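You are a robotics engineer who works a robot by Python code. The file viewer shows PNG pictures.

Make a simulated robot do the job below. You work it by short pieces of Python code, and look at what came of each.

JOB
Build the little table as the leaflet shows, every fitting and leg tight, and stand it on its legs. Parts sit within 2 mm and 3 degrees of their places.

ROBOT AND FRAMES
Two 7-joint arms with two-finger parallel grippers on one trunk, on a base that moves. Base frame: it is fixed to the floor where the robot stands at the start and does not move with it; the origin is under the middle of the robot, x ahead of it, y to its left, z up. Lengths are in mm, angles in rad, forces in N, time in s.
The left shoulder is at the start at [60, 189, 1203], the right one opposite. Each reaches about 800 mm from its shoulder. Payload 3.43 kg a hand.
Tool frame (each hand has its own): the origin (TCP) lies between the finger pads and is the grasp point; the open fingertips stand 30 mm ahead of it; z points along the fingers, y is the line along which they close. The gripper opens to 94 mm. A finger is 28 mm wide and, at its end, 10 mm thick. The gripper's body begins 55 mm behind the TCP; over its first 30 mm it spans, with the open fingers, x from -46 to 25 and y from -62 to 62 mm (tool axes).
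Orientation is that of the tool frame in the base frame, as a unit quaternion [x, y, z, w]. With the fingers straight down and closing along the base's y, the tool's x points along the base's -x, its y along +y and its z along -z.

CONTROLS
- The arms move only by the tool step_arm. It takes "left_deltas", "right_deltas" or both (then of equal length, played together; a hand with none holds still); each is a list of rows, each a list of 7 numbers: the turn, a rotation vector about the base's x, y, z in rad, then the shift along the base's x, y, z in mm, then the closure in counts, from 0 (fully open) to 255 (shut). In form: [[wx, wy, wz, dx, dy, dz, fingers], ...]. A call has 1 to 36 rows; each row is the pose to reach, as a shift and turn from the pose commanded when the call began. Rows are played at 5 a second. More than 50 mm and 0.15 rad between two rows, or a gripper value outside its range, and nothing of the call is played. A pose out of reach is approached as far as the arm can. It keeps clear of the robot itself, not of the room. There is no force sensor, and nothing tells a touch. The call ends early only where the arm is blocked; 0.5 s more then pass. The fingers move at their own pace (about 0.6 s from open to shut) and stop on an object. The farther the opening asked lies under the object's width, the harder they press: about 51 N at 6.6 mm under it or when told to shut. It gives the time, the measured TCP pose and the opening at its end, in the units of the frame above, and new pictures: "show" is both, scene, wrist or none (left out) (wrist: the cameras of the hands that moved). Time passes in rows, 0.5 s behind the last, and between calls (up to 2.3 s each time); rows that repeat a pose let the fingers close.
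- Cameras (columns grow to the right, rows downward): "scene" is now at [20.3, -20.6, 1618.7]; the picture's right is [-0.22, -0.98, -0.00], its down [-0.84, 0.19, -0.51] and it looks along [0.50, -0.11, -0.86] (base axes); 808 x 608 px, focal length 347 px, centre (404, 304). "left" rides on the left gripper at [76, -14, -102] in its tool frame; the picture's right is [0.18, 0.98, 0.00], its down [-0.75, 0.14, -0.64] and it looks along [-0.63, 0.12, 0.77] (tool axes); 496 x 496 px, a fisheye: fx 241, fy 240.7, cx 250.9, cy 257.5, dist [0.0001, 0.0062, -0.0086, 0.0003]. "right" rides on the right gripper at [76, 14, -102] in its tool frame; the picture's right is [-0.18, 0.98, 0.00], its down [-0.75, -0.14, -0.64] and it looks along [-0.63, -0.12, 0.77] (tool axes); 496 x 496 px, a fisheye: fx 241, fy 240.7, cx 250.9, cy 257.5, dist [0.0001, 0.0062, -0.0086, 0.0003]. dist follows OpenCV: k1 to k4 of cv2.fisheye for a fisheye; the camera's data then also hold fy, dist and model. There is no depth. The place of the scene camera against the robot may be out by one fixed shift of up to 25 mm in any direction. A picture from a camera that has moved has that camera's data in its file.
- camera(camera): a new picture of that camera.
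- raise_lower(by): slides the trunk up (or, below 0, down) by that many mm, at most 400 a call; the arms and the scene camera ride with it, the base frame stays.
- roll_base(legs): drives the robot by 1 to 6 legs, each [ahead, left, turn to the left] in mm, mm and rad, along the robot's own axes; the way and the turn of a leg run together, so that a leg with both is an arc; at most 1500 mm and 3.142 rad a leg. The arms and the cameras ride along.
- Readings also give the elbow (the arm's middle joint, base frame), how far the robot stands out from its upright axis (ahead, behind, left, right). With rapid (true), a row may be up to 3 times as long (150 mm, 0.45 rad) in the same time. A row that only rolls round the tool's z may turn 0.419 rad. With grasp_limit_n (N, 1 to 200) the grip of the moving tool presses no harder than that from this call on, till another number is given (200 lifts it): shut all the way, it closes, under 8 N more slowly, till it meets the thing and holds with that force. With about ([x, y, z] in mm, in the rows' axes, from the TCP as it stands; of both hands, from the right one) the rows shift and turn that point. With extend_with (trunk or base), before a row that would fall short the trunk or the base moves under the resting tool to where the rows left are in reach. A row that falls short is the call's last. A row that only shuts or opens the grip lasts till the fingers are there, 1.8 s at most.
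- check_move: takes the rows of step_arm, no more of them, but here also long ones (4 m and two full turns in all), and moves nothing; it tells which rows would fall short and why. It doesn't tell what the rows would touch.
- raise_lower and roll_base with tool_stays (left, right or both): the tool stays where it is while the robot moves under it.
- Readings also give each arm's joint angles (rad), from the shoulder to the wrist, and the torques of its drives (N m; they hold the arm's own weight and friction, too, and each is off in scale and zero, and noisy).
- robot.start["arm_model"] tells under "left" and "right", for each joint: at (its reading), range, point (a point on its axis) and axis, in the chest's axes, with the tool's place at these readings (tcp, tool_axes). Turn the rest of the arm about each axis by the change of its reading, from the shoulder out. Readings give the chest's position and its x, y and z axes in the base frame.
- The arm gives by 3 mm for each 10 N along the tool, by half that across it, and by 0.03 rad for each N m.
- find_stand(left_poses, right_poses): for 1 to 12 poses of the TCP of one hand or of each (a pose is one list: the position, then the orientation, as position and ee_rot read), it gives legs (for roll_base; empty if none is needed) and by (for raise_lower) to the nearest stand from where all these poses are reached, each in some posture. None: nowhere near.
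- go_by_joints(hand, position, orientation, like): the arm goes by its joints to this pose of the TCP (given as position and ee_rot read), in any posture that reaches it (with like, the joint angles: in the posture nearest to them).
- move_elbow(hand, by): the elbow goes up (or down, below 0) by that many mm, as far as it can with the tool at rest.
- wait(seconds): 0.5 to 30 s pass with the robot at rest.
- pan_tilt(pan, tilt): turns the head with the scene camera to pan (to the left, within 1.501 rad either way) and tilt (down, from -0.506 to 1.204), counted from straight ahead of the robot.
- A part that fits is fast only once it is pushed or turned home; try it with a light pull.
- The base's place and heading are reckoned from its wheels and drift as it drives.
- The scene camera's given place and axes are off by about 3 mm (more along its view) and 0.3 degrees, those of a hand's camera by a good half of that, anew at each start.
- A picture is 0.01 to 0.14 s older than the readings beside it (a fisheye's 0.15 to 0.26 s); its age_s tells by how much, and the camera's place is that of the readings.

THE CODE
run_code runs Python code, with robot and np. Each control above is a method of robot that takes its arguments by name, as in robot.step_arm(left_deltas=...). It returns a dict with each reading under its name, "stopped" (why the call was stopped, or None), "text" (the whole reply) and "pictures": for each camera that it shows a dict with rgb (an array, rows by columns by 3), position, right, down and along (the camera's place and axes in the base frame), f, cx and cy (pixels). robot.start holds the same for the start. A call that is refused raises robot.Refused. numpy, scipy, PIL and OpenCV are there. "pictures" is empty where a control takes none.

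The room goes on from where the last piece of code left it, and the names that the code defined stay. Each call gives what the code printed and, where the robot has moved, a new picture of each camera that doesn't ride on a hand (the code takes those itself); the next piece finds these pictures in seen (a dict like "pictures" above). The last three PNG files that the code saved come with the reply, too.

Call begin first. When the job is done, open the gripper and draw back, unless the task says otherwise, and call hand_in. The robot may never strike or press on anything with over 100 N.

Request:
begin()

```text
The code runs in /workdir/runs/start0.
clock: 0.0
left_position: [437.9, -60.4, 994.3]
left_ee_rot: [0.0, 1.0, 0.0, -0.001]
left_grip_width: 93.8
left_joint angles: [-0.578, 0.733, 0.187, 1.539, 0.002, 0.681, 0.578]
left_joint torques: [-0.01, -10.45, -6.43, -4.42, -0.06, 0.07, 0.04]
left_elbow: [271.6, 51.6, 1389.6]
right_position: [174.3, -529.4, 1023.2]
right_ee_rot: [0.0, 1.0, 0.001, 0.0]
right_grip_width: 94.0
right_joint angles: [1.25, 0.34, 0.415, 1.843, 0.0, 0.541, -1.25]
right_joint torques: [0.77, -12.33, -6.44, -3.33, -0.33, -0.16, 0.1]
right_elbow: [119.4, -365.8, 1444.0]
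trunk travel left (down, up): [-775.0, 215.0]
robot x, y, heading: [0.1, 1.4, -0.002]
stands out: [493.0, 230.0, 278.0, 591.0]
chest position: [1.9, -1.8, 1202.8]
chest axes: [[1.0, 0.0, -0.001], [0.0, 1.0, 0.0018], [0.001, -0.0018, 1.0]]
head pan, tilt: [-0.223, 1.031]
at 0 s; pictures: scene
```

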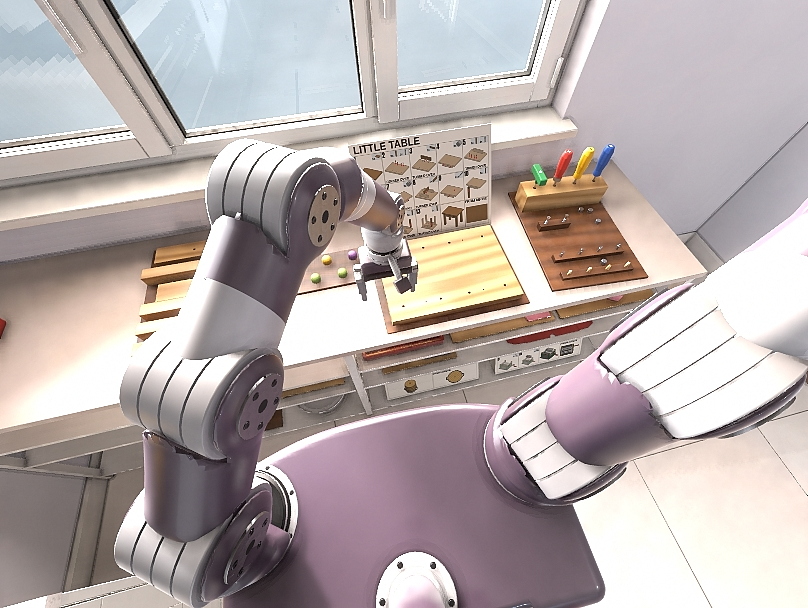

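```python
import json
from PIL import Image
for k,v in robot.start.items():
    if k not in('pictures','text'): print(k, v)
print(robot.start['pictures'].keys())
for c in ['left','right','scene']:
    r=robot.camera(camera=c)
    p=r['pictures'][c]
    print({k:v for k,v in p.items() if k!='rgb'})
    Image.fromarray(p['rgb']).resize((p['rgb'].shape[1]*2,p['rgb'].shape[0]*2),Image.LANCZOS).save(c+'.png')
print(r['text'])
import os; print(os.listdir('.'))
```

```text
stopped None
clock 0.0
left_position [437.9, -60.4, 994.3]
left_ee_rot [0.0, 1.0, 0.0, -0.001]
left_grip_width 93.8
left_joint angles [-0.578, 0.733, 0.187, 1.539, 0.002, 0.681, 0.578]
left_joint torques [-0.01, -10.45, -6.43, -4.42, -0.06, 0.07, 0.04]
left_elbow [271.6, 51.6, 1389.6]
right_position [174.3, -529.4, 1023.2]
right_ee_rot [0.0, 1.0, 0.001, 0.0]
right_grip_width 94.0
right_joint angles [1.25, 0.34, 0.415, 1.843, 0.0, 0.541, -1.25]
right_joint torques [0.77, -12.33, -6.44, -3.33, -0.33, -0.16, 0.1]
right_elbow [119.4, -365.8, 1444.0]
trunk travel left (down, up) [-775.0, 215.0]
robot x, y, heading [0.1, 1.4, -0.002]
stands out [493.0, 230.0, 278.0, 591.0]
chest position [1.9, -1.8, 1202.8]
chest axes [[1.0, 0.0, -0.001], [0.0, 1.0, 0.0018], [0.001, -0.0018, 1.0]]
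head pan, tilt [-0.223, 1.031]
arm_model {'left': {'at': [-0.57823, 0.73391, 0.18762, 1.53938, 0.00087, 0.68033, 0.57753], 'range': [[-2.25147, 2.25147], [-0.31416, 2.70526], [-0.45379, 1.65806], [0.03491, 2.56563], [-2.86234, 2.86234], [-2.00713, 0.95993], [-3.00197, 3.00197]], 'point': [[58.9, 190.8, -99.9], [58.8, 190.9, 0.1], [147.7, 133.0, 118.2], [271.1, 52.6, 186.8], [339.3, 8.0, 141.6], [436.4, -55.5, -1.2], [436.4, -55.7, -71.2]], 'axis': [[-0.001, 0.0018, 1.0], [0.5466, 0.8374, -0.0009], [0.5466, 0.8374, -0.0009], [0.5466, 0.8374, -0.0009], [-0.5278, 0.3453, 0.776], [0.546, 0.8378, -0.0015], [-0.001, 0.0024, 1.0]], 'slides': [False, False, False, False, False, False, False], 'tcp': [436.6, -56.0, -206.2], 'tool_axes': [[-1.0, 0.0001, -0.001], [0.0001, 1.0, -0.0024], [0.001, -0.0024, -1.0]]}, 'right': {'at': [1.24931, 0.34016, 0.41609, 1.84307, -0.00052, 0.54175, -1.24896], 'range': [[-2.25147, 2.25147], [-0.31416, 2.70526], [-0.45379, 1.65806], [0.03491, 2.56563], [-2.86234, 2.86234], [-2.00713, 0.95993], [-3.00197, 3.00197]], 'point': [[58.9, -186.9, -99.2], [58.8, -186.7, 0.8], [75.3, -236.7, 150.6], [117.6, -363.8, 242.5], [141.2, -434.5, 186.4], [171.4, -524.9, 29.1], [171.4, -525.0, -40.9]], 'axis': [[0.001, -0.0018, -1.0], [0.9488, 0.316, 0.0004], [0.9488, 0.316, 0.0004], [0.9488, 0.316, 0.0004], [0.164, -0.4912, -0.8555], [0.9486, 0.3164, 0.0002], [0.001, -0.0024, -1.0]], 'slides': [False, False, False, False, False, False, False], 'tcp': [171.6, -525.4, -175.9], 'tool_axes': [[-1.0, 0.0, -0.001], [0.0, 1.0, -0.0024], [0.001, -0.0024, -1.0]]}}
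dict_keys(['scene', 'right', 'left'])
{'position': array([ 362.9,  -72.9, 1097.5]), 'right': array([-1.834e-01,  9.830e-01,  3.000e-04]), 'down': array([0.7545, 0.1406, 0.6411]), 'along': array([ 0.6301,  0.1178, -0.7674]), 'f': 241.0, 'cx': 250.9, 'cy': 257.5, 'fy': 240.7, 'dist': array([ 0.0001,  0.0062, -0.0086,  0.0003]), 'model': 'fisheye', 'age_s': 0.176}
{'position': array([  96.8, -514.5, 1124.5]), 'right': array([1.849e-01, 9.827e-01, 2.000e-04]), 'down': array([ 0.7541, -0.142 ,  0.6413]), 'along': array([ 0.6302, -0.1184, -0.7674]), 'f': 241.0, 'cx': 250.9, 'cy': 257.5, 'fy': 240.7, 'dist': array([ 0.0001,  0.0062, -0.0086,  0.0003]), 'model': 'fisheye', 'age_s': 0.226}
{'position': array([  20.3,  -20.6, 1618.7]), 'right': array([-0.221 , -0.9753, -0.0015]), 'down': array([-0.837 ,  0.1904, -0.513 ]), 'along': array([ 0.5006, -0.1121, -0.8584]), 'f': 346.6, 'cx': 404.0, 'cy': 304.0, 'age_s': 0.047}
taken
['now.json', '.link', '.new', '.mark', 'scene.png', '.shown', 'printed.txt', 'left.png', 'pics', 'right.png']
at 0 s; pictures: left.png, right.png, scene.png
```

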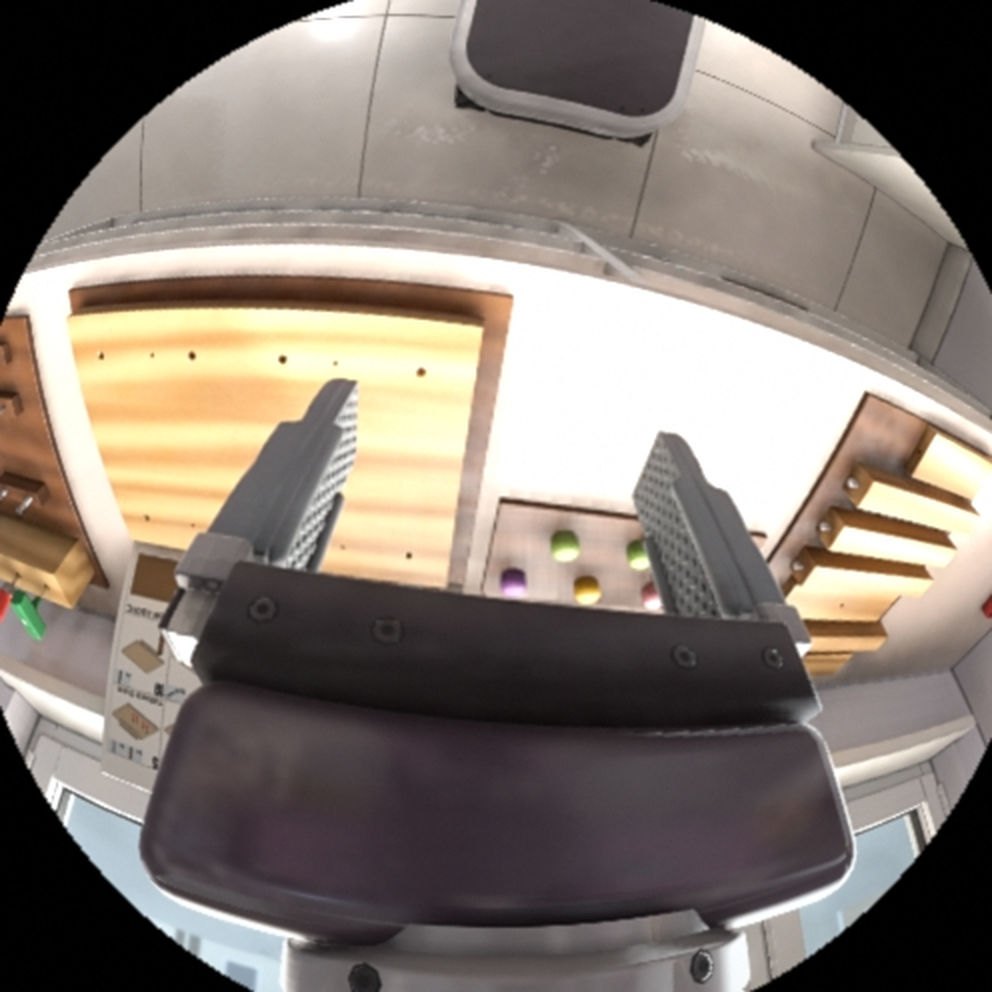

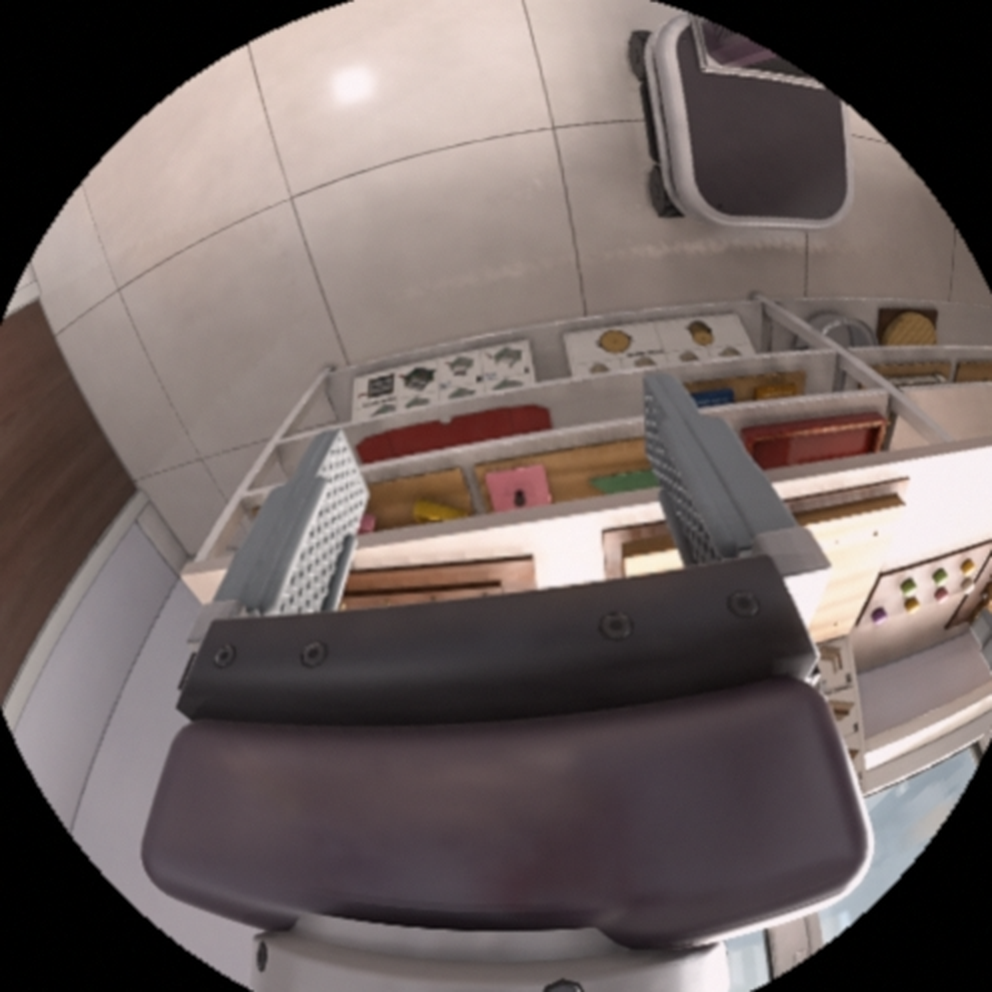

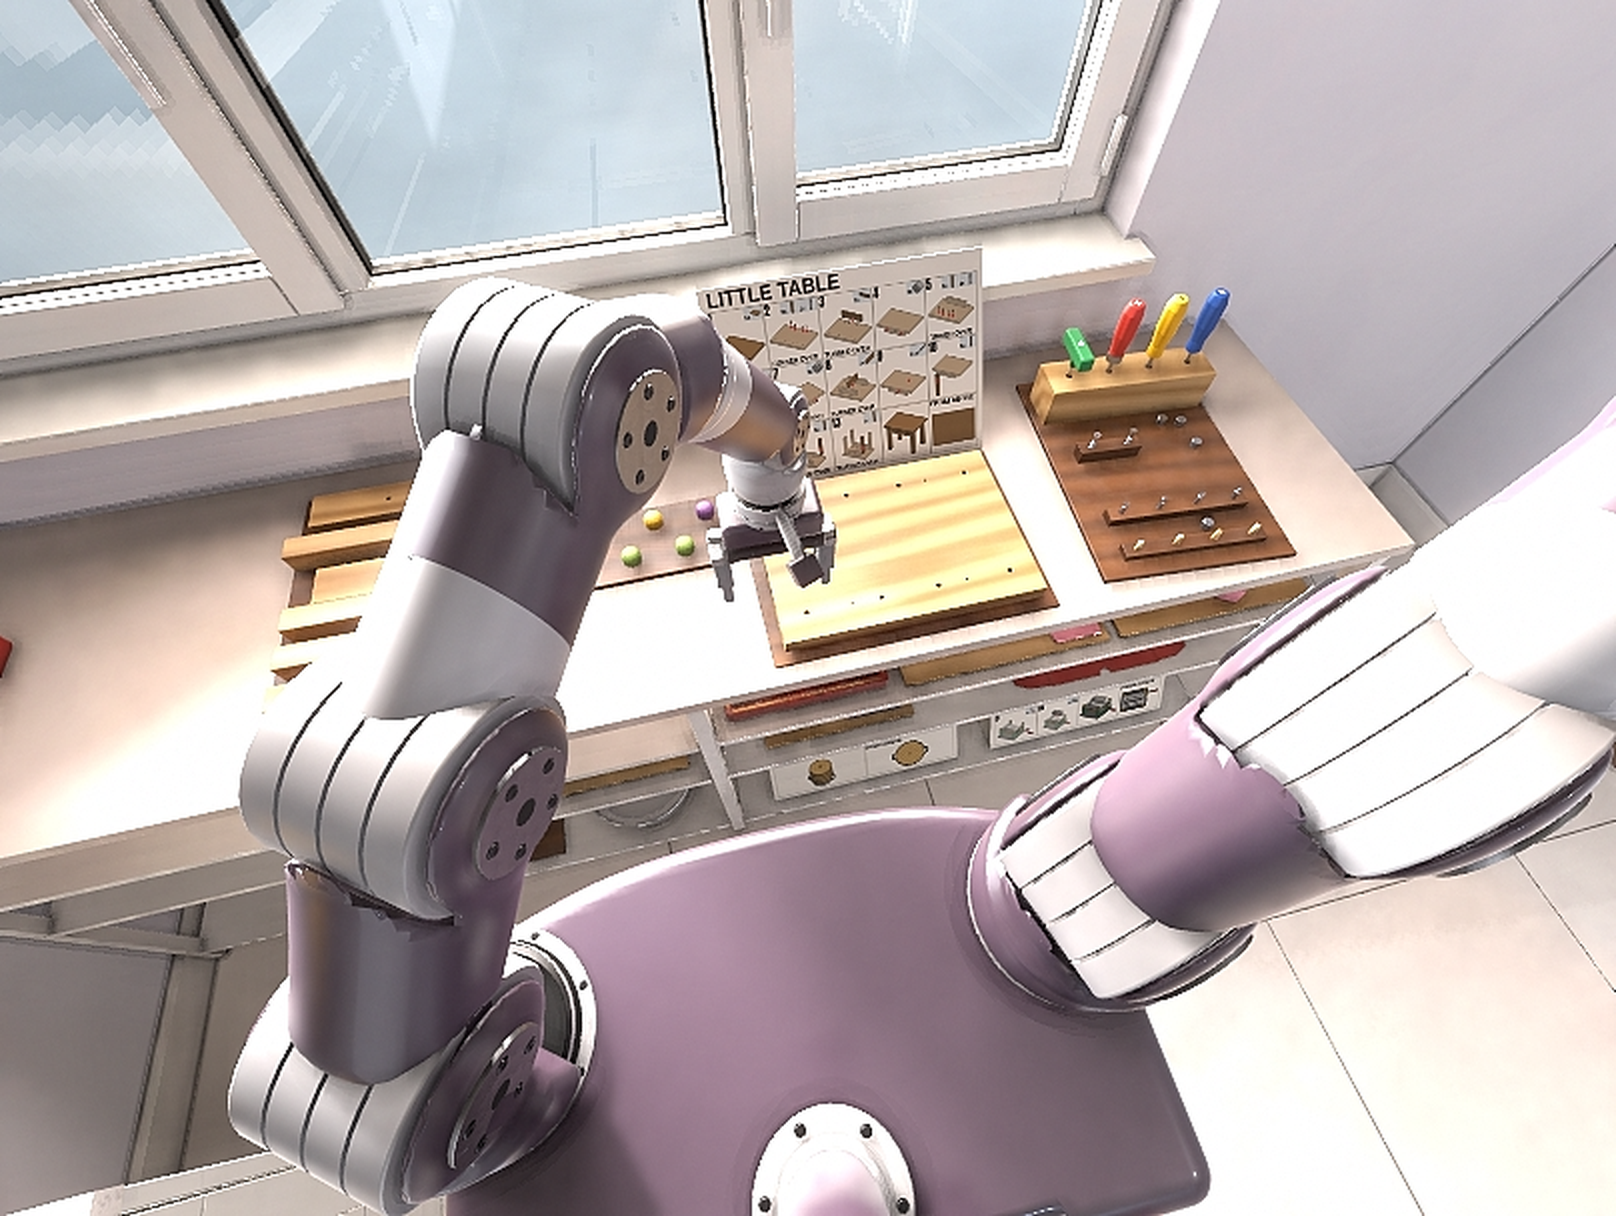

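```python
lib = r'''
import numpy as np, cv2, time
from PIL import Image, ImageDraw
from scipy.spatial.transform import Rotation as Rot
np.set_printoptions(precision=3,suppress=True,linewidth=160)
A=lambda *a: np.array(a if len(a)>1 else a[0],float)
def unit(v):
    v=np.array(v,float); return v/np.linalg.norm(v)
def camR(p): return np.stack([p['right'],p['down'],p['along']],1).astype(float)
def proj(p,X):
    X=np.asarray(X,float); sh=X.shape[:-1]
    c=(X.reshape(-1,3)-np.asarray(p['position'],float))@camR(p)
    if p.get('model')=='fisheye':
        r=np.hypot(c[:,0],c[:,1]); th=np.arctan2(r,c[:,2]); k=p['dist']
        td=th*(1+k[0]*th**2+k[1]*th**4+k[2]*th**6+k[3]*th**8)
        s=td/np.maximum(r,1e-9)
        uv=np.stack([p['cx']+p['f']*c[:,0]*s,p['cy']+p['fy']*c[:,1]*s],1)
        uv[th>1.35]=-1000
    else:
        z=np.maximum(c[:,2],1e-6)
        uv=np.stack([p['cx']+p['f']*c[:,0]/z,p['cy']+p['f']*c[:,1]/z],1)
    return uv.reshape(sh+(2,))
def ray(p,uv):
    u,v=uv
    if p.get('model')=='fisheye':
        x=(u-p['cx'])/p['f']; y=(v-p['cy'])/p['fy']; td=np.hypot(x,y); th=td; k=p['dist']
        for i in range(10): th=td/(1+k[0]*th**2+k[1]*th**4+k[2]*th**6+k[3]*th**8)
        s=np.sin(th)/max(td,1e-9); d=A(x*s,y*s,np.cos(th))
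    else: d=unit([(u-p['cx'])/p['f'],(v-p['cy'])/p['f'],1])
    return unit(camR(p)@d)
def hit(p,uv,z=None,pl=None):
    d=ray(p,uv); o=np.asarray(p['position'],float)
    if pl is None: return o+d*(z-o[2])/d[2]
    q,n=pl; return o+d*np.dot(np.asarray(q)-o,n)/np.dot(d,n)
def tri(obs):
    M=np.zeros((3,3)); b=np.zeros(3); L=[]
    for p,uv in obs:
        d=ray(p,uv); o=np.asarray(p['position'],float); P=np.eye(3)-np.outer(d,d); M+=P; b+=P@o; L.append((P,o))
    X=np.linalg.solve(M,b)
    return X,[round(float(np.linalg.norm(P@(X-o))),2) for P,o in L]
def sample(p,X):
    uv=proj(p,X).astype(np.float32)
    return cv2.remap(p['rgb'],uv[...,0],uv[...,1],cv2.INTER_CUBIC,borderMode=cv2.BORDER_CONSTANT)
def planeview(p,o,ex,ey,w,h,res):
    u,v=np.meshgrid(np.arange(int(w/res))*res,np.arange(int(h/res))*res)
    return sample(p,np.asarray(o,float)+u[...,None]*np.asarray(ex,float)+v[...,None]*np.asarray(ey,float))
def ortho(p,z,x0,x1,y0,y1,res=0.4,grid=20,name=None,marks=()):
    """top view: up=+x, left=+y"""
    im=planeview(p,[x1,y1,z],[0,-1,0],[-1,0,0],y1-y0,x1-x0,res)
    I=Image.fromarray(im); d=ImageDraw.Draw(I,'RGBA')
    if grid:
        for x in np.arange(np.ceil(x0/grid)*grid,x1+1e-6,grid):
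            v=(x1-x)/res; d.line([(0,v),(I.size[0],v)],fill=(0,160,255,70)); d.text((2,v+1),'%g'%x,fill=(0,0,255,255))
        for y in np.arange(np.ceil(y0/grid)*grid,y1+1e-6,grid):
            u=(y1-y)/res; d.line([(u,0),(u,I.size[1])],fill=(0,160,255,70)); d.text((u+2,2),'%g'%y,fill=(0,0,255,255))
    for m in marks:
        u=(y1-m[1])/res; v=(x1-m[0])/res
        d.line([(u-6,v),(u+6,v)],fill=(255,0,0,255)); d.line([(u,v-6),(u,v+6)],fill=(255,0,0,255))
    if name: I.save(name)
    return I
def virt(p,target,fov=50,size=900,up=(0,0,1),name=None):
    """pinhole re-view toward target; returns new picture dict"""
    o=np.asarray(p['position'],float); a=unit(np.asarray(target,float)-o)
    r=unit(np.cross(a,up)); dn=np.cross(a,r); f=size/2/np.tan(np.radians(fov/2))
    u,v=np.meshgrid(np.arange(size)-size/2,np.arange(size)-size/2)
    X=o+(a*f+u[...,None]*r+v[...,None]*dn)
    q=dict(rgb=sample(p,X),position=o,right=r,down=dn,along=a,f=f,cx=size/2,cy=size/2)
    if name: Image.fromarray(q['rgb']).save(name)
    return q
def crop(p,u0,v0,u1,v1,s=4,name='crop.png',grid=None,marks=()):
    im=p['rgb'] if isinstance(p,dict) else p
    I=Image.fromarray(im).crop((u0,v0,u1,v1)).resize((int((u1-u0)*s),int((v1-v0)*s)),Image.BICUBIC)
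    d=ImageDraw.Draw(I,'RGBA')
    if grid:
        for u in range(int(np.ceil(u0/grid)*grid),u1,grid):
            x=(u-u0+.5)*s; d.line([(x,0),(x,I.size[1])],fill=(0,160,255,60)); d.text((x+2,2),str(u),fill=(0,0,255,255))
        for v in range(int(np.ceil(v0/grid)*grid),v1,grid):
            y=(v-v0+.5)*s; d.line([(0,y),(I.size[0],y)],fill=(0,160,255,60)); d.text((2,y+1),str(v),fill=(0,0,255,255))
    for m in marks:
        x=(m[0]-u0+.5)*s; y=(m[1]-v0+.5)*s
        d.line([(x-6,y),(x+6,y)],fill=(255,0,0,255)); d.line([(x,y-6),(x,y+6)],fill=(255,0,0,255))
    if name: I.save(name)
    return I
def hcat(ims,name=None):
    ims=[i if isinstance(i,Image.Image) else Image.fromarray(i['rgb'] if isinstance(i,dict) else i) for i in ims]
    W=sum(i.size[0]+4 for i in ims); H=max(i.size[1] for i in ims); I=Image.new('RGB',(W,H)); x=0
    for i in ims: I.paste(i,(x,0)); x+=i.size[0]+4
    if name: I.save(name)
    return I
def vcat(ims,name=None):
    ims=[i if isinstance(i,Image.Image) else Image.fromarray(i['rgb'] if isinstance(i,dict) else i) for i in ims]
    H=sum(i.size[1]+4 for i in ims); W=max(i.size[0] for i in ims); I=Image.new('RGB',(W,H)); y=0
    for i in ims: I.paste(i,(0,y)); y+=i.size[1]+4
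    if name: I.save(name)
    return I
def wview(p,name=None,s=2):
    I=Image.fromarray(p['rgb'][::-1,::-1].copy()).resize((int(496*s),int(496*s)),Image.BICUBIC)
    if name: I.save(name)
    return I
RD=Rot.from_quat([0,1,0,0])
def Rz(d): return Rot.from_euler('z',d,degrees=True)
def Ry(d): return Rot.from_euler('y',d,degrees=True)
def Rx(d): return Rot.from_euler('x',d,degrees=True)
def down(yaw=0,pitch=0):
    """fingers down, yawed about z; pitch>0 tilts the fingers forward (toward the yawed +x)"""
    return Rz(yaw)*Ry(-pitch)*RD
'''
open('lib.py','w').write(lib); exec(lib)
P0={c:robot.camera(camera=c)['pictures'][c] for c in ['left','right','scene']}
# board corner holes: scene & left
print(tri([(P0['scene'],(807/2,612/2)),(P0['left'],(421/2,372/2))]))
print(tri([(P0['scene'],(1010/2,570/2)),(P0['left'],(101/2,356/2))]))
print(tri([(P0['scene'],(777/2,666/2)),(P0['left'],(512/2,295/2)),(P0['right'],(908/2,480/2))]))
print(open('now.json').read()[:1500])
```

```text
(array([ 489.333, -112.882,  808.011]), [11.07, 11.07])
(array([ 540.539, -460.247,  719.508]), [1.39, 1.39])
(array([443.873, -61.023, 750.64 ]), [10.18, 10.88, 1.89])
{"scene": "pics/001_scene"}
at 0 s; pictures: none, as the robot has not moved
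```

```python
lib2 = r'''
class S: pass
def upd(r):
    S.last=r
    for h in('left','right'):
        if h+'_position' in r:
            S.pos[h]=A(r[h+'_position']); S.rot[h]=Rot.from_quat(r[h+'_ee_rot']); S.w[h]=r[h+'_grip_width']; S.q[h]=A(r[h+'_joint angles']); S.tq[h]=A(r[h+'_joint torques'])
    if r.get('stopped'): print('STOPPED:',r['stopped'])
    return r
def sync(h=None):
    for k in ([h] if h else ['left','right']):
        S.cp[k]=S.pos[k].copy(); S.cr[k]=S.rot[k]
def st(h=None):
    for k in ([h] if h else ['left','right']):
        e=(S.rot[k]*S.cr[k].inv()).as_rotvec()
        print(k,'pos',S.pos[k],'err',S.pos[k]-S.cp[k],'rerr(deg)',np.degrees(e).round(1),'w',S.w[k],'q',S.q[k].round(2),'tq',S.tq[k].round(1),'t',S.last.get('clock'))
def g2c(w): return float(np.clip(255*(1-w/94.),0,255))
def interp(p0,r0,p1,r1,step,astep,nmin=1):
    rv=(r1*r0.inv()).as_rotvec()
    n=max(nmin,int(np.ceil(np.linalg.norm(p1-p0)/step-1e-9)),int(np.ceil(np.linalg.norm(rv)/astep-1e-9)))
    return [(p0+(p1-p0)*(i+1)/n,Rot.from_rotvec(rv*(i+1)/n)*r0) for i in range(n)]
def rows_for(h,poses):
    rows=[]; prev=np.zeros(3)
    for ps in poses:
        p,r=ps[0],ps[1]; g=ps[2] if len(ps)>2 else S.g[h]
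        rv=(r*S.cr[h].inv()).as_rotvec(); a=np.linalg.norm(rv)
        if a>1e-6:
            c=[rv*(1+k*2*np.pi/a) for k in(-2,-1,0,1,2)]; rv=min(c,key=lambda x:np.linalg.norm(x-prev))
        prev=rv
        rows.append([float(x) for x in list(rv)+list(p-S.cp[h])+[g]])
    return rows
def play(paths,**kw):
    """paths: {hand:[(pos,rot[,grip]),...]}; returns True if all went"""
    n=max(len(v) for v in paths.values())
    paths={h:list(v)+[v[-1]]*(n-len(v)) for h,v in paths.items()}
    for i in range(0,n,36):
        args={h+'_deltas':rows_for(h,v[i:i+36]) for h,v in paths.items()}
        r=upd(robot.step_arm(**args,**kw))
        for h,v in paths.items():
            l=v[i:i+36][-1]; S.cp[h]=np.array(l[0],float); S.cr[h]=l[1]
            if len(l)>2: S.g[h]=l[2]
        short=any(np.linalg.norm(S.pos[h]-S.cp[h])>15 for h in paths)
        if r.get('stopped') or short:
            print('TEXT:',r['text'][:600]);
            for h in paths: st(h); sync(h)
            return False
    return True
def mv(h,p=None,r=None,d=None,g=None,step=35,astep=0.12,hold=0,**kw):
    p=S.cp[h].copy() if p is None else A(p)
    if d is not None: p=p+A(d)
    r=S.cr[h] if r is None else r
    ps=interp(S.cp[h],S.cr[h],p,r,step,astep)
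    ps=ps+[ps[-1]]*hold
    if g is not None: ps=[(a,b,g) for a,b in ps]
    return play({h:ps},**kw)
def via(h,wps,step=35,astep=0.12,**kw):
    p0,r0=S.cp[h],S.cr[h]; ps=[]
    for w in wps:
        p=A(w[0]); r=w[1] if len(w)>1 and w[1] is not None else r0
        ps+=interp(p0,r0,p,r,w[2] if len(w)>2 else step,astep); p0,r0=p,r
    return play({h:ps},**kw)
def chk(h,p,r=None):
    r=S.cr[h] if r is None else r
    ps=interp(S.cp[h],S.cr[h],A(p),r,100,0.4)
    o=robot.check_move(**{h+'_deltas':rows_for(h,ps)}); print(o['text']); return o
def grip(h,w,n=None):
    kw={} if n is None else dict(grasp_limit_n=n)
    ok=play({h:[(S.cp[h],S.cr[h],g2c(w))]},**kw); return S.w[h]
def pic(c):
    p=robot.camera(camera=c)['pictures'][c]; p=dict(p)
    if c!='scene': p['tcp']=S.pos[c].copy(); p['R']=S.rot[c]
    return p
def gbj(h,p,r,like=None):
    kw={} if like is None else dict(like=[float(x) for x in like])
    o=upd(robot.go_by_joints(hand=h,position=[float(x) for x in p],orientation=[float(x) for x in r.as_quat()],**kw))
    S.cp[h]=A(p); S.cr[h]=r
    if o.get('stopped') or np.linalg.norm(S.pos[h]-S.cp[h])>5: sync(h)
    return o
CAMP={'left':A(76,-14,-102),'right':A(76,14,-102)}
'''
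open('lib2.py','w').write(lib2); exec(lib2)
S.pos={};S.rot={};S.w={};S.q={};S.tq={};S.cp={};S.cr={};S.g={'left':0,'right':0}
upd(robot.start); sync()
S.cr['left']=RD; S.cr['right']=RD
mv('left',[400,330,1080]); st()
print(S.last['text'])
PL1=pic('left'); wview(PL1,'l.png')
```

```text
left pos [ 400.3  332.  1082. ] err [0.3 2.  2. ] rerr(deg) [-0.1  0.1  0.1] w 93.8 q [ 0.4   0.33  0.23  1.87  0.    0.71 -0.4 ] tq [-0.5 -7.5 -5.5 -4.4 -0.1  0.   0. ] t 2.9
right pos [ 172.8 -528.4 1025. ] err [-1.5  1.   1.8] rerr(deg) [0.1 0.  0. ] w 94.0 q [ 1.25  0.34  0.42  1.84 -0.    0.55 -1.25] tq [  0.8 -12.8  -6.3  -3.2  -0.4  -0.3   0.1] t 2.9
clock: 2.9
left_position: [400.3, 332.0, 1082.0]
left_ee_rot: [-0.001, 1.0, -0.001, -0.001]
left_grip_width: 93.8
left_joint angles: [0.401, 0.328, 0.232, 1.869, 0.003, 0.714, -0.403]
left_joint torques: [-0.5, -7.51, -5.53, -4.44, -0.11, 0.04, 0.05]
left_elbow: [211.7, 253.0, 1468.9]
right_position: [172.8, -528.4, 1025.0]
right_ee_rot: [0.0, 1.0, 0.001, 0.0]
right_grip_width: 94.0
right_joint angles: [1.25, 0.344, 0.415, 1.84, -0.002, 0.545, -1.248]
right_joint torques: [0.83, -12.77, -6.33, -3.16, -0.4, -0.26, 0.1]
right_elbow: [118.4, -366.3, 1444.1]
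left joints allow a turn about the tool's z of: [2.618, -3.316]
trunk travel left (down, up): [-775.0, 215.0]
robot x, y, heading: [0.1, 1.4, -0.002]
stands out: [452.0, 230.0, 394.0, 590.0]
chest position: [0.5, -1.1, 1202.3]
chest axes: [[1.0, -0.0001, -0.0007], [0.0001, 1.0, 0.0002], [0.0007, -0.0002, 1.0]]
head pan, tilt: [-0.223, 1.031]
at 3 s; pictures: scene, l.png
```

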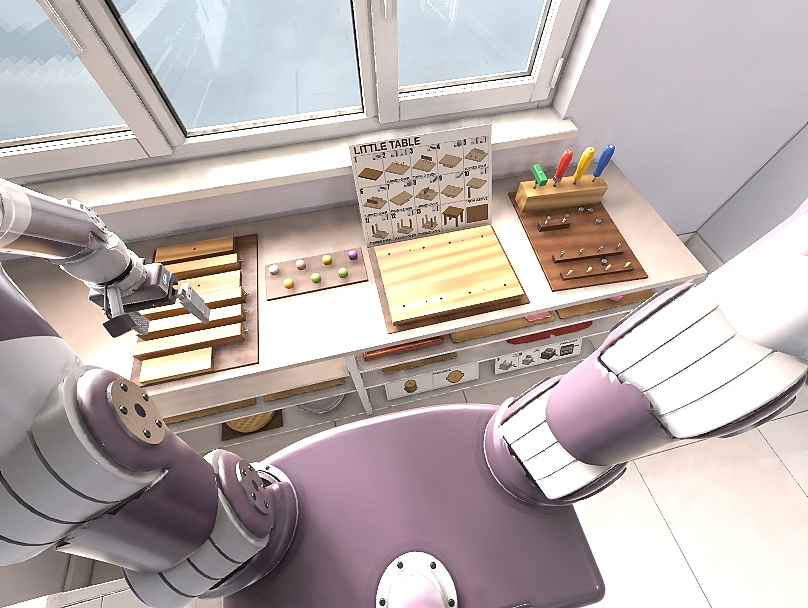

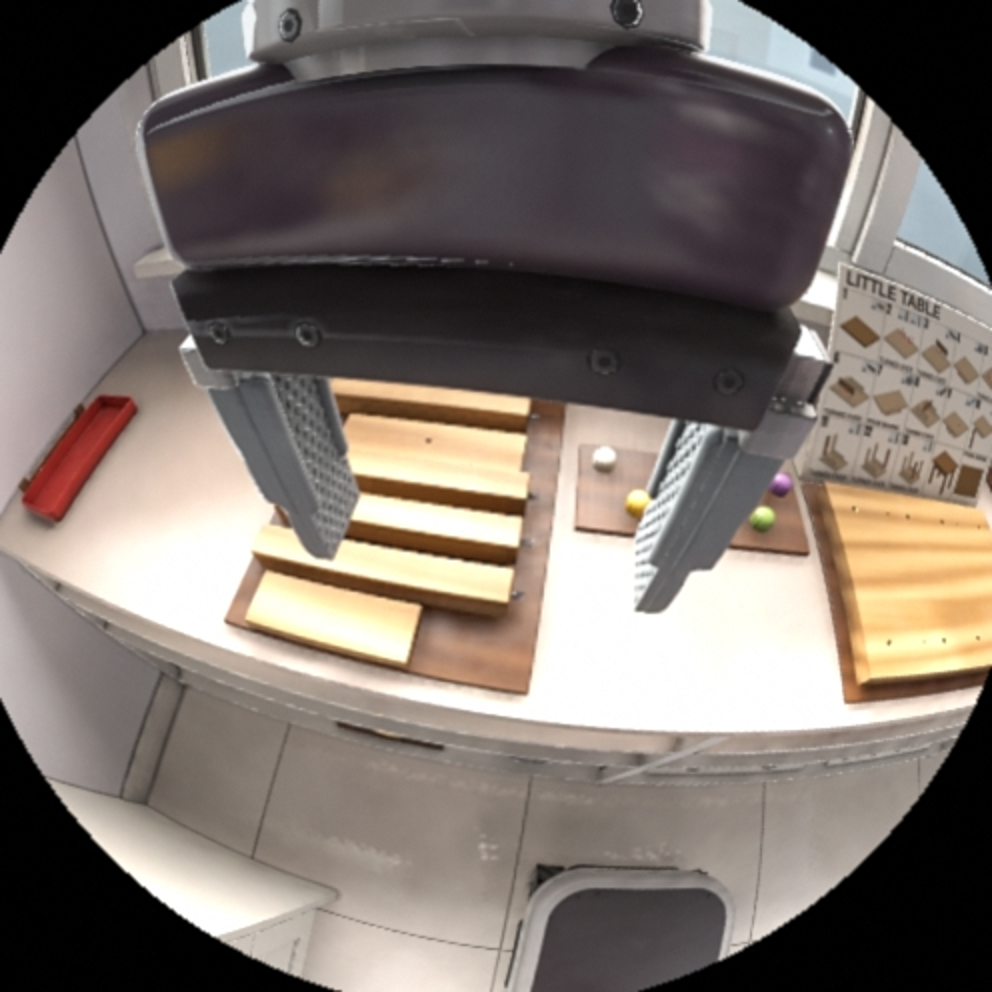

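```python
PS1=seen['scene']
def W2(u,v): return (495.5-(u+.5)/2+.0, 495.5-(v+.5)/2)   # from rotated 2x view to raw px
print('purple',tri([(P0['left'],(513/2,581/2)),(PL1,W2(781,484))]))
print('green',tri([(P0['left'],(566/2,546/2)),(PL1,W2(763,519))]))
print('matcorner',tri([(P0['left'],(512/2,295/2)),(PL1,W2(845,701))]))
print('ballmatcorner',tri([(P0['left'],(499/2,497/2)),(PL1,W2(809,554))]))
print('hole',tri([(P0['left'],(421/2,372/2)),(PL1,W2(889,642))]))
print('leaf TL',tri([(PS1,(349,146)),(PL1,W2(841,263))]))
crop(PS1,330,110,670,350,4,'s.png')
```

```text
purple (array([731.971,   7.8  , 755.927]), [1.26, 1.26])
green (array([669.526,  48.299, 757.713]), [0.18, 0.18])
matcorner (array([449.777, -49.096, 736.746]), [1.87, 1.87])
ballmatcorner (array([637.957, -24.469, 739.128]), [1.61, 1.61])
hole (array([ 510.619, -106.239,  766.286]), [0.56, 0.56])
leaf TL (array([948.746, -62.077, 990.684]), [3.48, 3.48])
at 3 s; pictures: s.png
```

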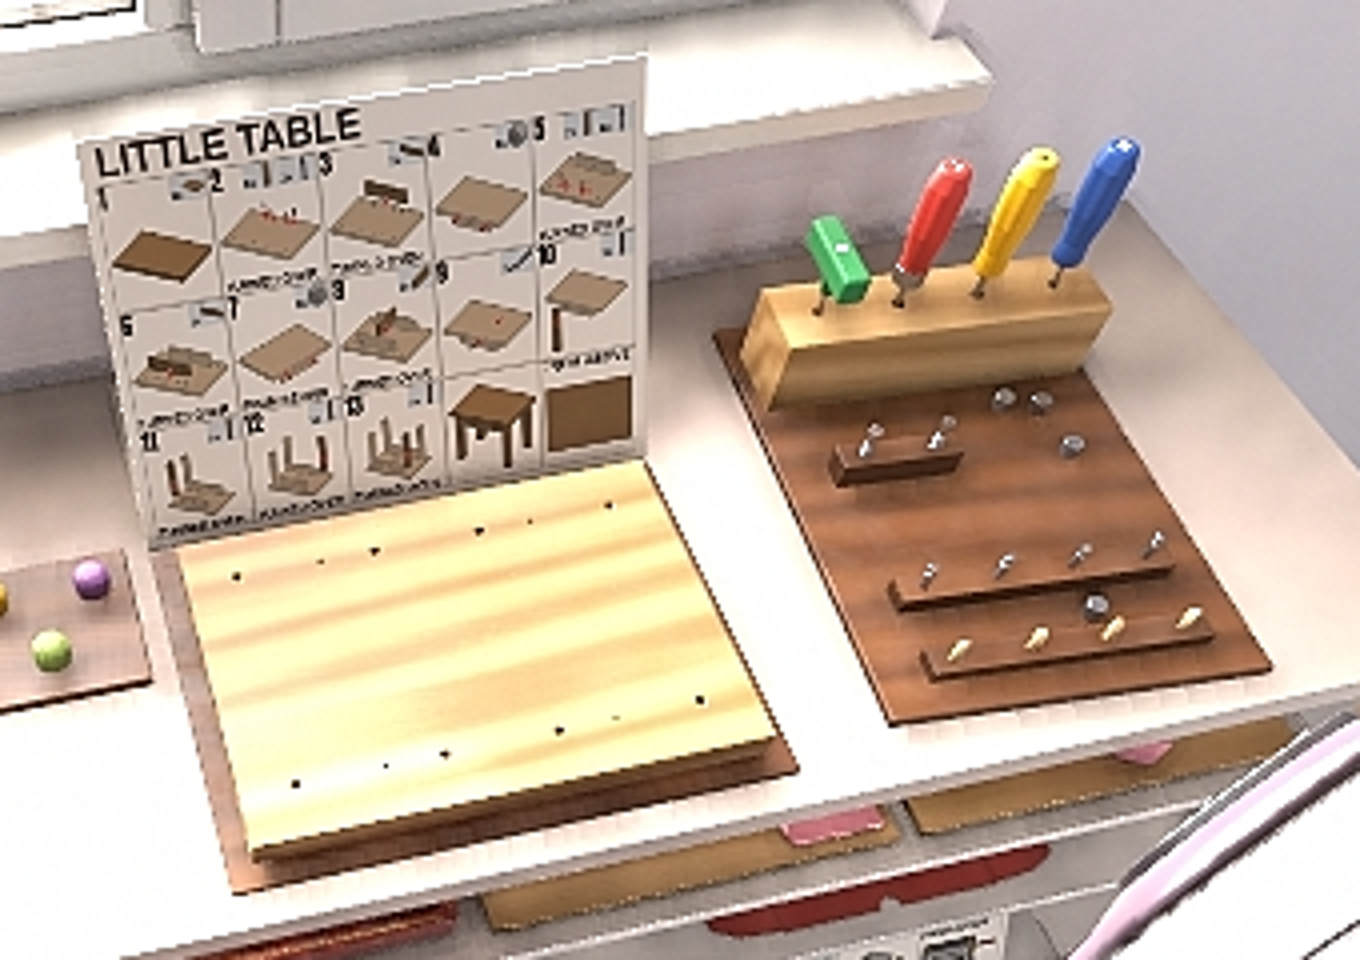

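```python
print('base corner',tri([(P0['left'],(645/2,140/2)),(PL1,W2(540,868))]))
for z in(100,200,300): print(z,hit(P0['left'],(560/2,125/2),z), hit(PL1,W2(650,868),z),hit(P0['right'],(780/2,226/2),z))
print('edge',hit(PL1,W2(650,735),735),hit(P0['left'],(350/2,245/2),735),hit(P0['right'],(500/2,520/2),735))
ortho(PS1,740,380,1000,-850,650,1.0,50,'o.png')
print(robot.check_move(right_deltas=rows_for('right',interp(S.cp['right'],S.cr['right'],A(800,-250,950),down(0,70),100,.4)))['text'])
print(robot.start['arm_model']['right']['range'])
```

```text
base corner (array([208.444, 186.263,  68.287]), [2.89, 2.89])
100 [227.15   12.715 100.   ] [229.811 -42.724 100.   ] [236.225  82.102 100.   ]
200 [240.759   4.132 200.   ] [238.554  -9.306 200.   ] [222.616  23.868 200.   ]
300 [254.368  -4.451 300.   ] [247.296  24.113 300.   ] [209.007 -34.365 300.   ]
edge [413.727 183.278 735.   ] [ 425.41  -175.137  735.   ] [ 423.12  -577.755  735.   ]
every row is in reach
[[-2.25147, 2.25147], [-0.31416, 2.70526], [-0.45379, 1.65806], [0.03491, 2.56563], [-2.86234, 2.86234], [-2.00713, 0.95993], [-3.00197, 3.00197]]
at 3 s; pictures: scene, o.png
```

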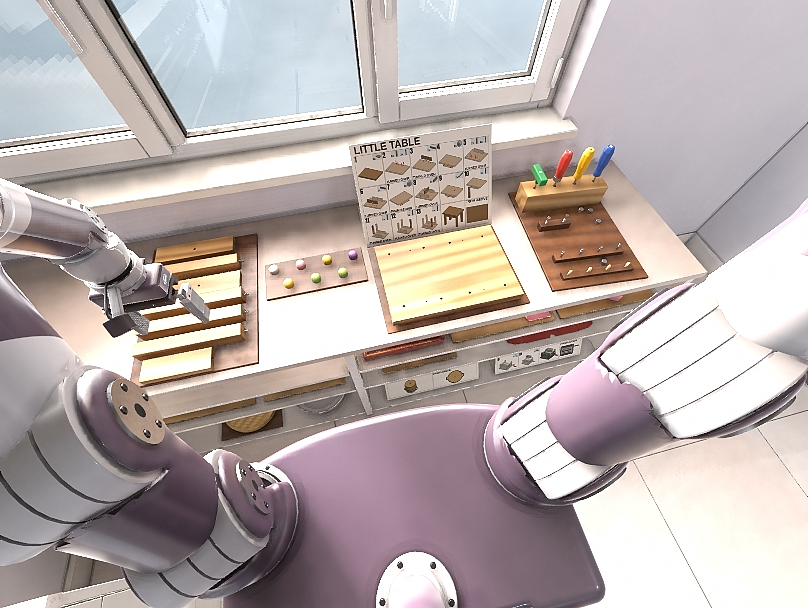

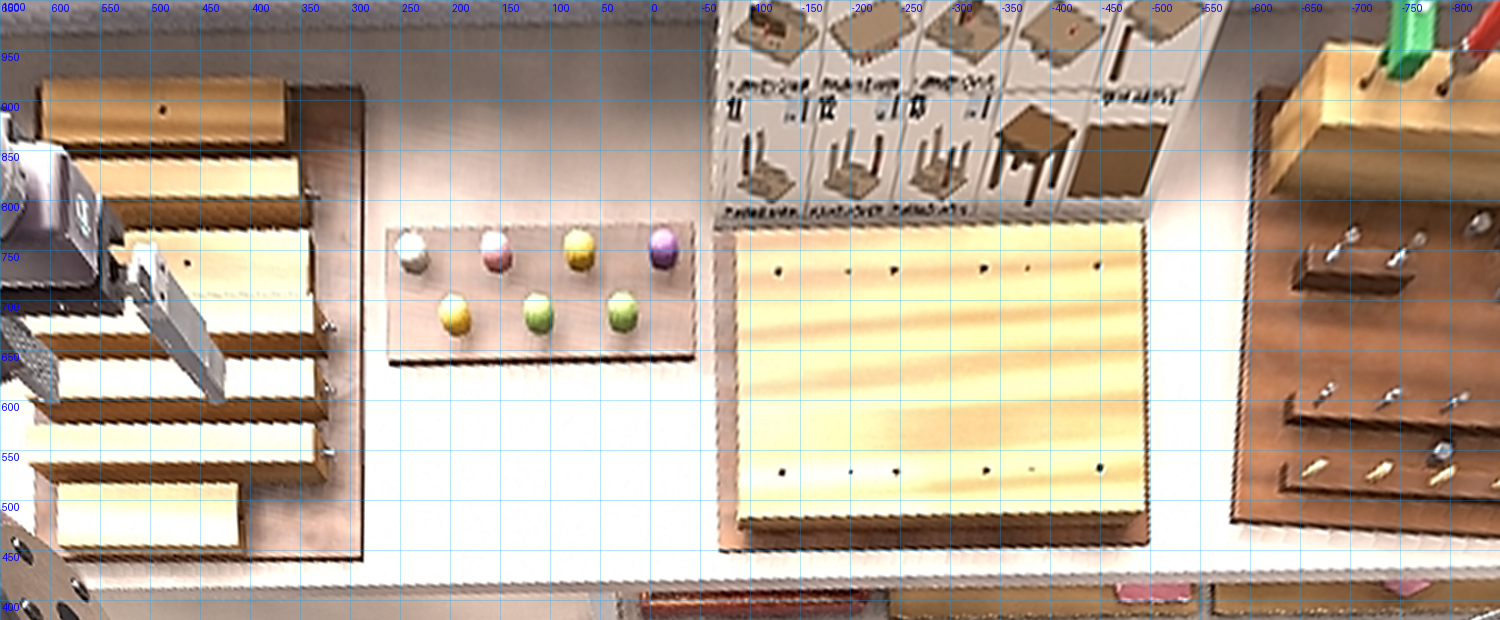

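```python
via('right',[([400,-400,1050],down(0,30)),([680,-270,1000],down(0,70))]); st('right')
PR1=pic('right'); wview(PR1,'r.png')
```

```text
right pos [ 678.  -267.6 1002. ] err [-2.   2.4  2. ] rerr(deg) [0.1 0.1 0.1] w 94.0 q [ 0.18  0.56  1.45  0.33  2.74  0.45 -2.83] tq [  1.2 -16.4  -9.   -5.5  -0.2   0.9   0.1] t 7.0
at 7 s; pictures: scene, r.png
```

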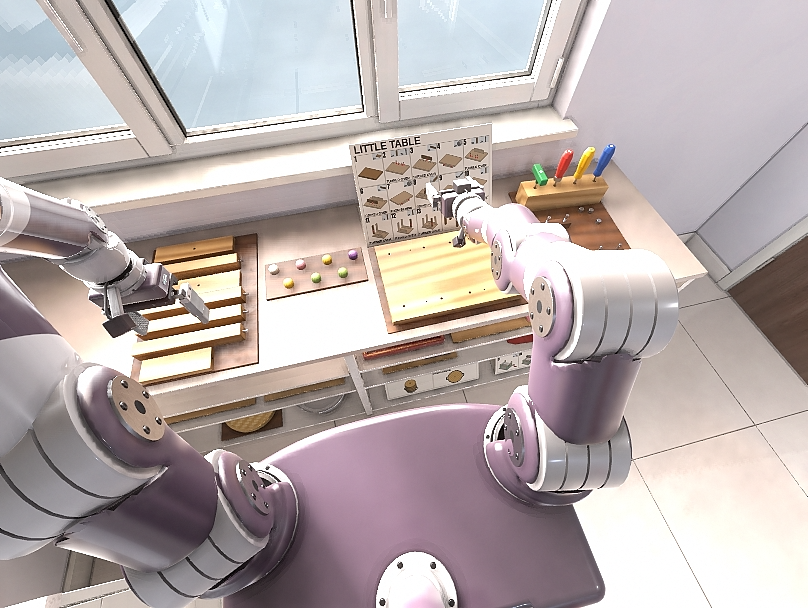

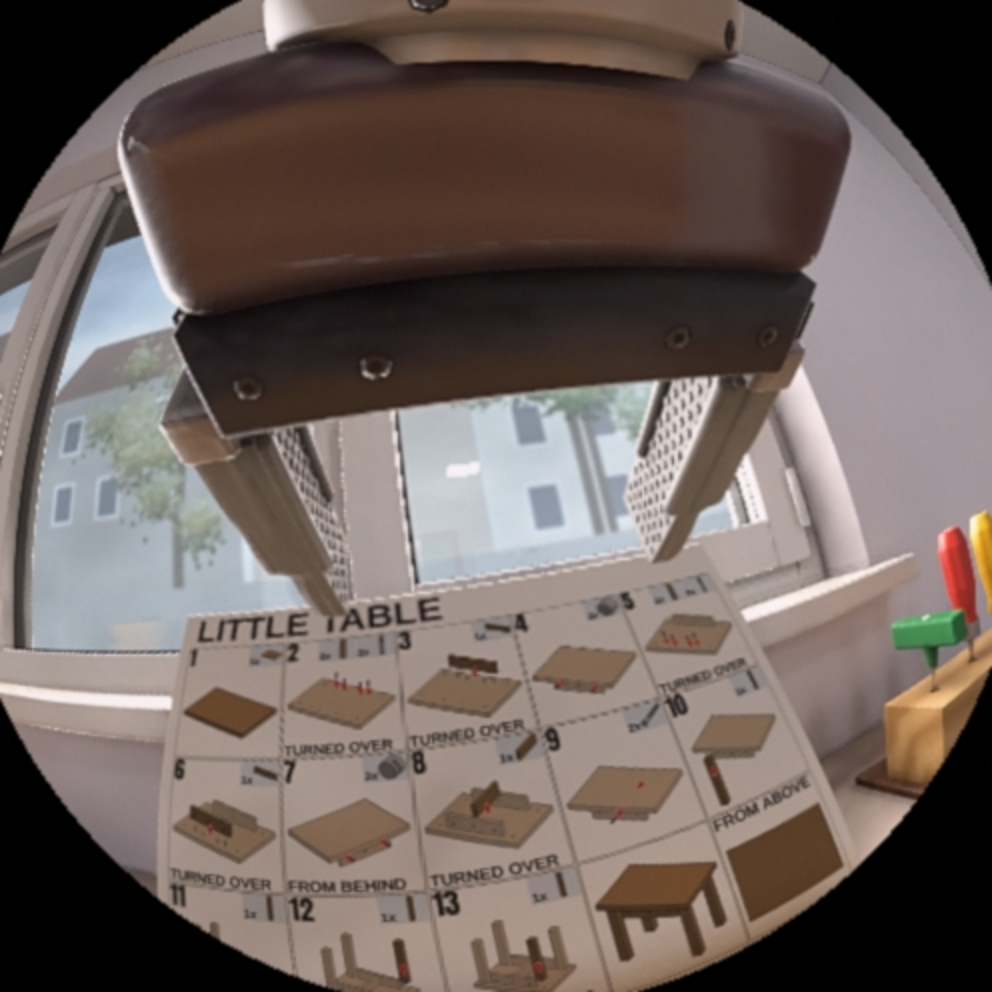

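```python
TL=tri([(PS1,(349,146)),(PR1,W2(188,617)),(PL1,W2(841,263))]); print(TL)
print(tri([(PR1,W2(188,617)),(PL1,W2(841,263))]))
TR=tri([(PS1,(491.5,123.5)),(PR1,W2(701,545))]); print(TR)
# centre of 'from above' brown
print(tri([(PR1,W2(785,860)),(PL1,W2(968,481))]), tri([(PR1,W2(785,860)),(PS1,(477,213.5))]))
print(tri([(PR1,W2(230,711)),(PL1,W2(860,333))]), tri([(PR1,W2(230,711)),(PS1,(370.5,174))]))
```

```text
(array([ 914.294,  -47.222, 1005.976]), [15.45, 9.54, 8.05])
(array([ 912.157,  -37.238, 1005.283]), [0.42, 0.42])
(array([ 942.917, -488.43 , 1003.51 ]), [8.99, 8.99])
(array([ 795.632, -414.549,  778.739]), [0.7, 0.7]) (array([ 867.776, -473.528,  715.146]), [8.52, 8.52])
(array([873.46 , -86.926, 931.17 ]), [1.83, 1.83]) (array([ 860.869, -102.813,  940.358]), [9.69, 9.69])
at 7 s; pictures: none, as the robot has not moved
```

```python
mv('right',[560,-270,1060],down(0,63))
r=upd(robot.roll_base(legs=[[100,-200,0]])); sync(); print(r['text'])
```

```text
clock: 11.3
left_position: [500.9, 131.4, 1082.6]
left_ee_rot: [0.003, 1.0, 0.0, -0.001]
left_grip_width: 93.8
left_joint angles: [0.398, 0.283, 0.342, 1.81, -0.002, 0.709, -0.398]
left_joint torques: [0.05, -7.24, -5.8, -4.5, -0.04, 0.03, -0.01]
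left_elbow: [312.7, 52.6, 1466.1]
right_position: [656.2, -471.8, 1063.3]
right_ee_rot: [0.001, 0.854, -0.002, 0.521]
right_grip_width: 94.0
right_joint angles: [0.25, -0.136, 1.538, 1.129, 2.688, 0.52, -2.857]
right_joint torques: [0.65, -10.84, -8.48, -4.48, -0.11, 0.8, 0.06]
right_elbow: [297.1, -425.6, 1359.1]
trunk travel left (down, up): [-781.0, 209.0]
robot x, y, heading: [99.4, -201.4, -0.006]
stands out: [591.0, 257.0, 394.0, 331.0]
chest position: [101.3, -199.3, 1208.1]
chest axes: [[1.0, -0.0046, -0.0011], [0.0046, 1.0, -0.0005], [0.0011, 0.0005, 1.0]]
head pan, tilt: [-0.223, 1.031]
at 11 s; pictures: scene
```

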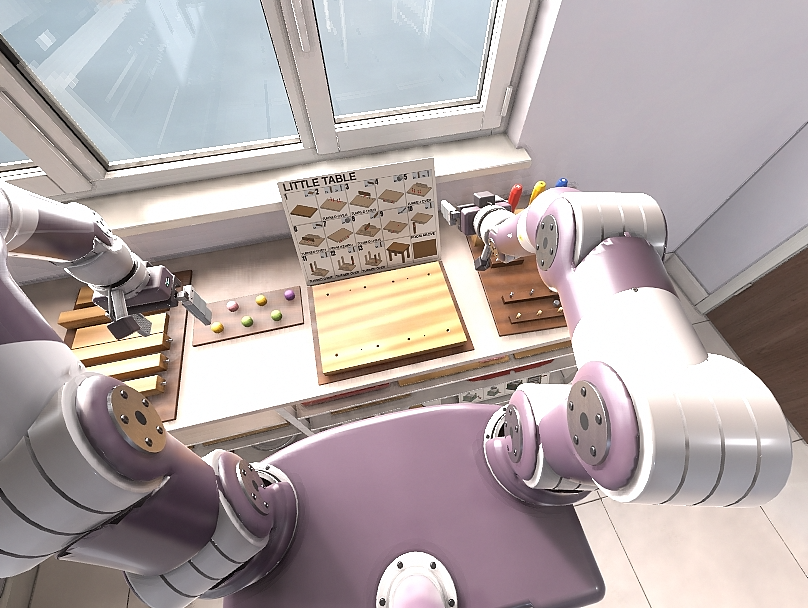

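```python
LN=unit([-0.89,0,0.457]); LU=unit([0.457,0,0.89]); LO=A(873.5,0,931)
def campose(h,c,r): return A(c)-r.apply(CAMP[h])
def lview(y,s,dist=172,pitch=63):
    C=LO+LU*s+A(0,y,0); r=down(0,pitch)
    return campose('right',C+LN*dist,r),r
LV={}
p,r=lview(-400,-20); print(p); chk('right',p,r)
for y in(-400,-250,-110):
    p,r=lview(y,-20)
    if not mv('right',p,r,step=25): break
    robot.wait(seconds=0.5)
    LV[(y,0)]=pic('right'); st('right')
def leaf(p,y0,y1,s0,s1,res=0.25,name=None):
    im=Image.fromarray(planeview(p,LO+LU*s1+A(0,y1,0),[0,-1,0],-LU,y1-y0,s1-s0,res))
    if name: im.save(name)
    return im
leaf(LV[(-110,0)],-260,-20,-130,70,0.2,'a.png');leaf(LV[(-250,0)],-370,-130,-130,70,0.2,'b.png');leaf(LV[(-400,0)],-500,-260,-130,70,0.2,'c.png')
```

```text
[ 836.743 -414.    1013.185]
every row is in reach
right pos [ 835.3 -413.6 1011.7] err [-1.443  0.4   -1.485] rerr(deg) [-0.1  0.3 -0.2] w 94.0 q [ 0.04  0.79  1.16  0.19  2.77  0.1  -2.79] tq [  0.3 -18.2  -8.8  -5.6  -0.2   0.7   0. ] t 13.5
TEXT: clock: 14.8
left_position: [501.3, 131.3, 1082.5]
left_ee_rot: [0.003, 1.0, 0.0, -0.001]
left_grip_width: 93.8
left_joint angles: [0.4, 0.323, 0.241, 1.869, -0.002, 0.709, -0.398]
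left_joint torques: [-0.05, -7.26, -5.63, -4.47, -0.09, 0.05, 0.04]
left_elbow: [314.4, 54.3, 1469.5]
right_position: [837.0, -382.6, 1013.8]
right_ee_rot: [-0.004, 0.853, 0.007, 0.521]
right_grip_width: 94.0
right_joint angles: [-0.01, 0.817, 1.241, 0.014, 2.841, 0.03, -2.838]
right_joint torques: [0.72, -18.42, -8.91, -5.73, -0.4, 0.9, 0.1]
right_elbow: [399.3, -385.1, 1206.7]
right hand out of reach, approached as
right pos [ 837.  -382.6 1013.8] err [   0.257 -118.6      0.615] rerr(deg) [0.4 0.2 0.8] w 94.0 q [-0.01  0.82  1.24  0.01  2.84  0.03 -2.84] tq [  0.7 -18.4  -8.9  -5.7  -0.4   0.9   0.1] t 14.8
Traceback (most recent call last):
  File "code9", line 18, in <module>
    leaf(LV[(-110,0)],-260,-20,-130,70,0.2,'a.png');leaf(LV[(-250,0)],-370,-130,-130,70,0.2,'b.png');leaf(LV[(-400,0)],-500,-260,-130,70,0.2,'c.png')
         ~~^^^^^^^^^^
KeyError: (-110, 0)
at 15 s; pictures: scene
```

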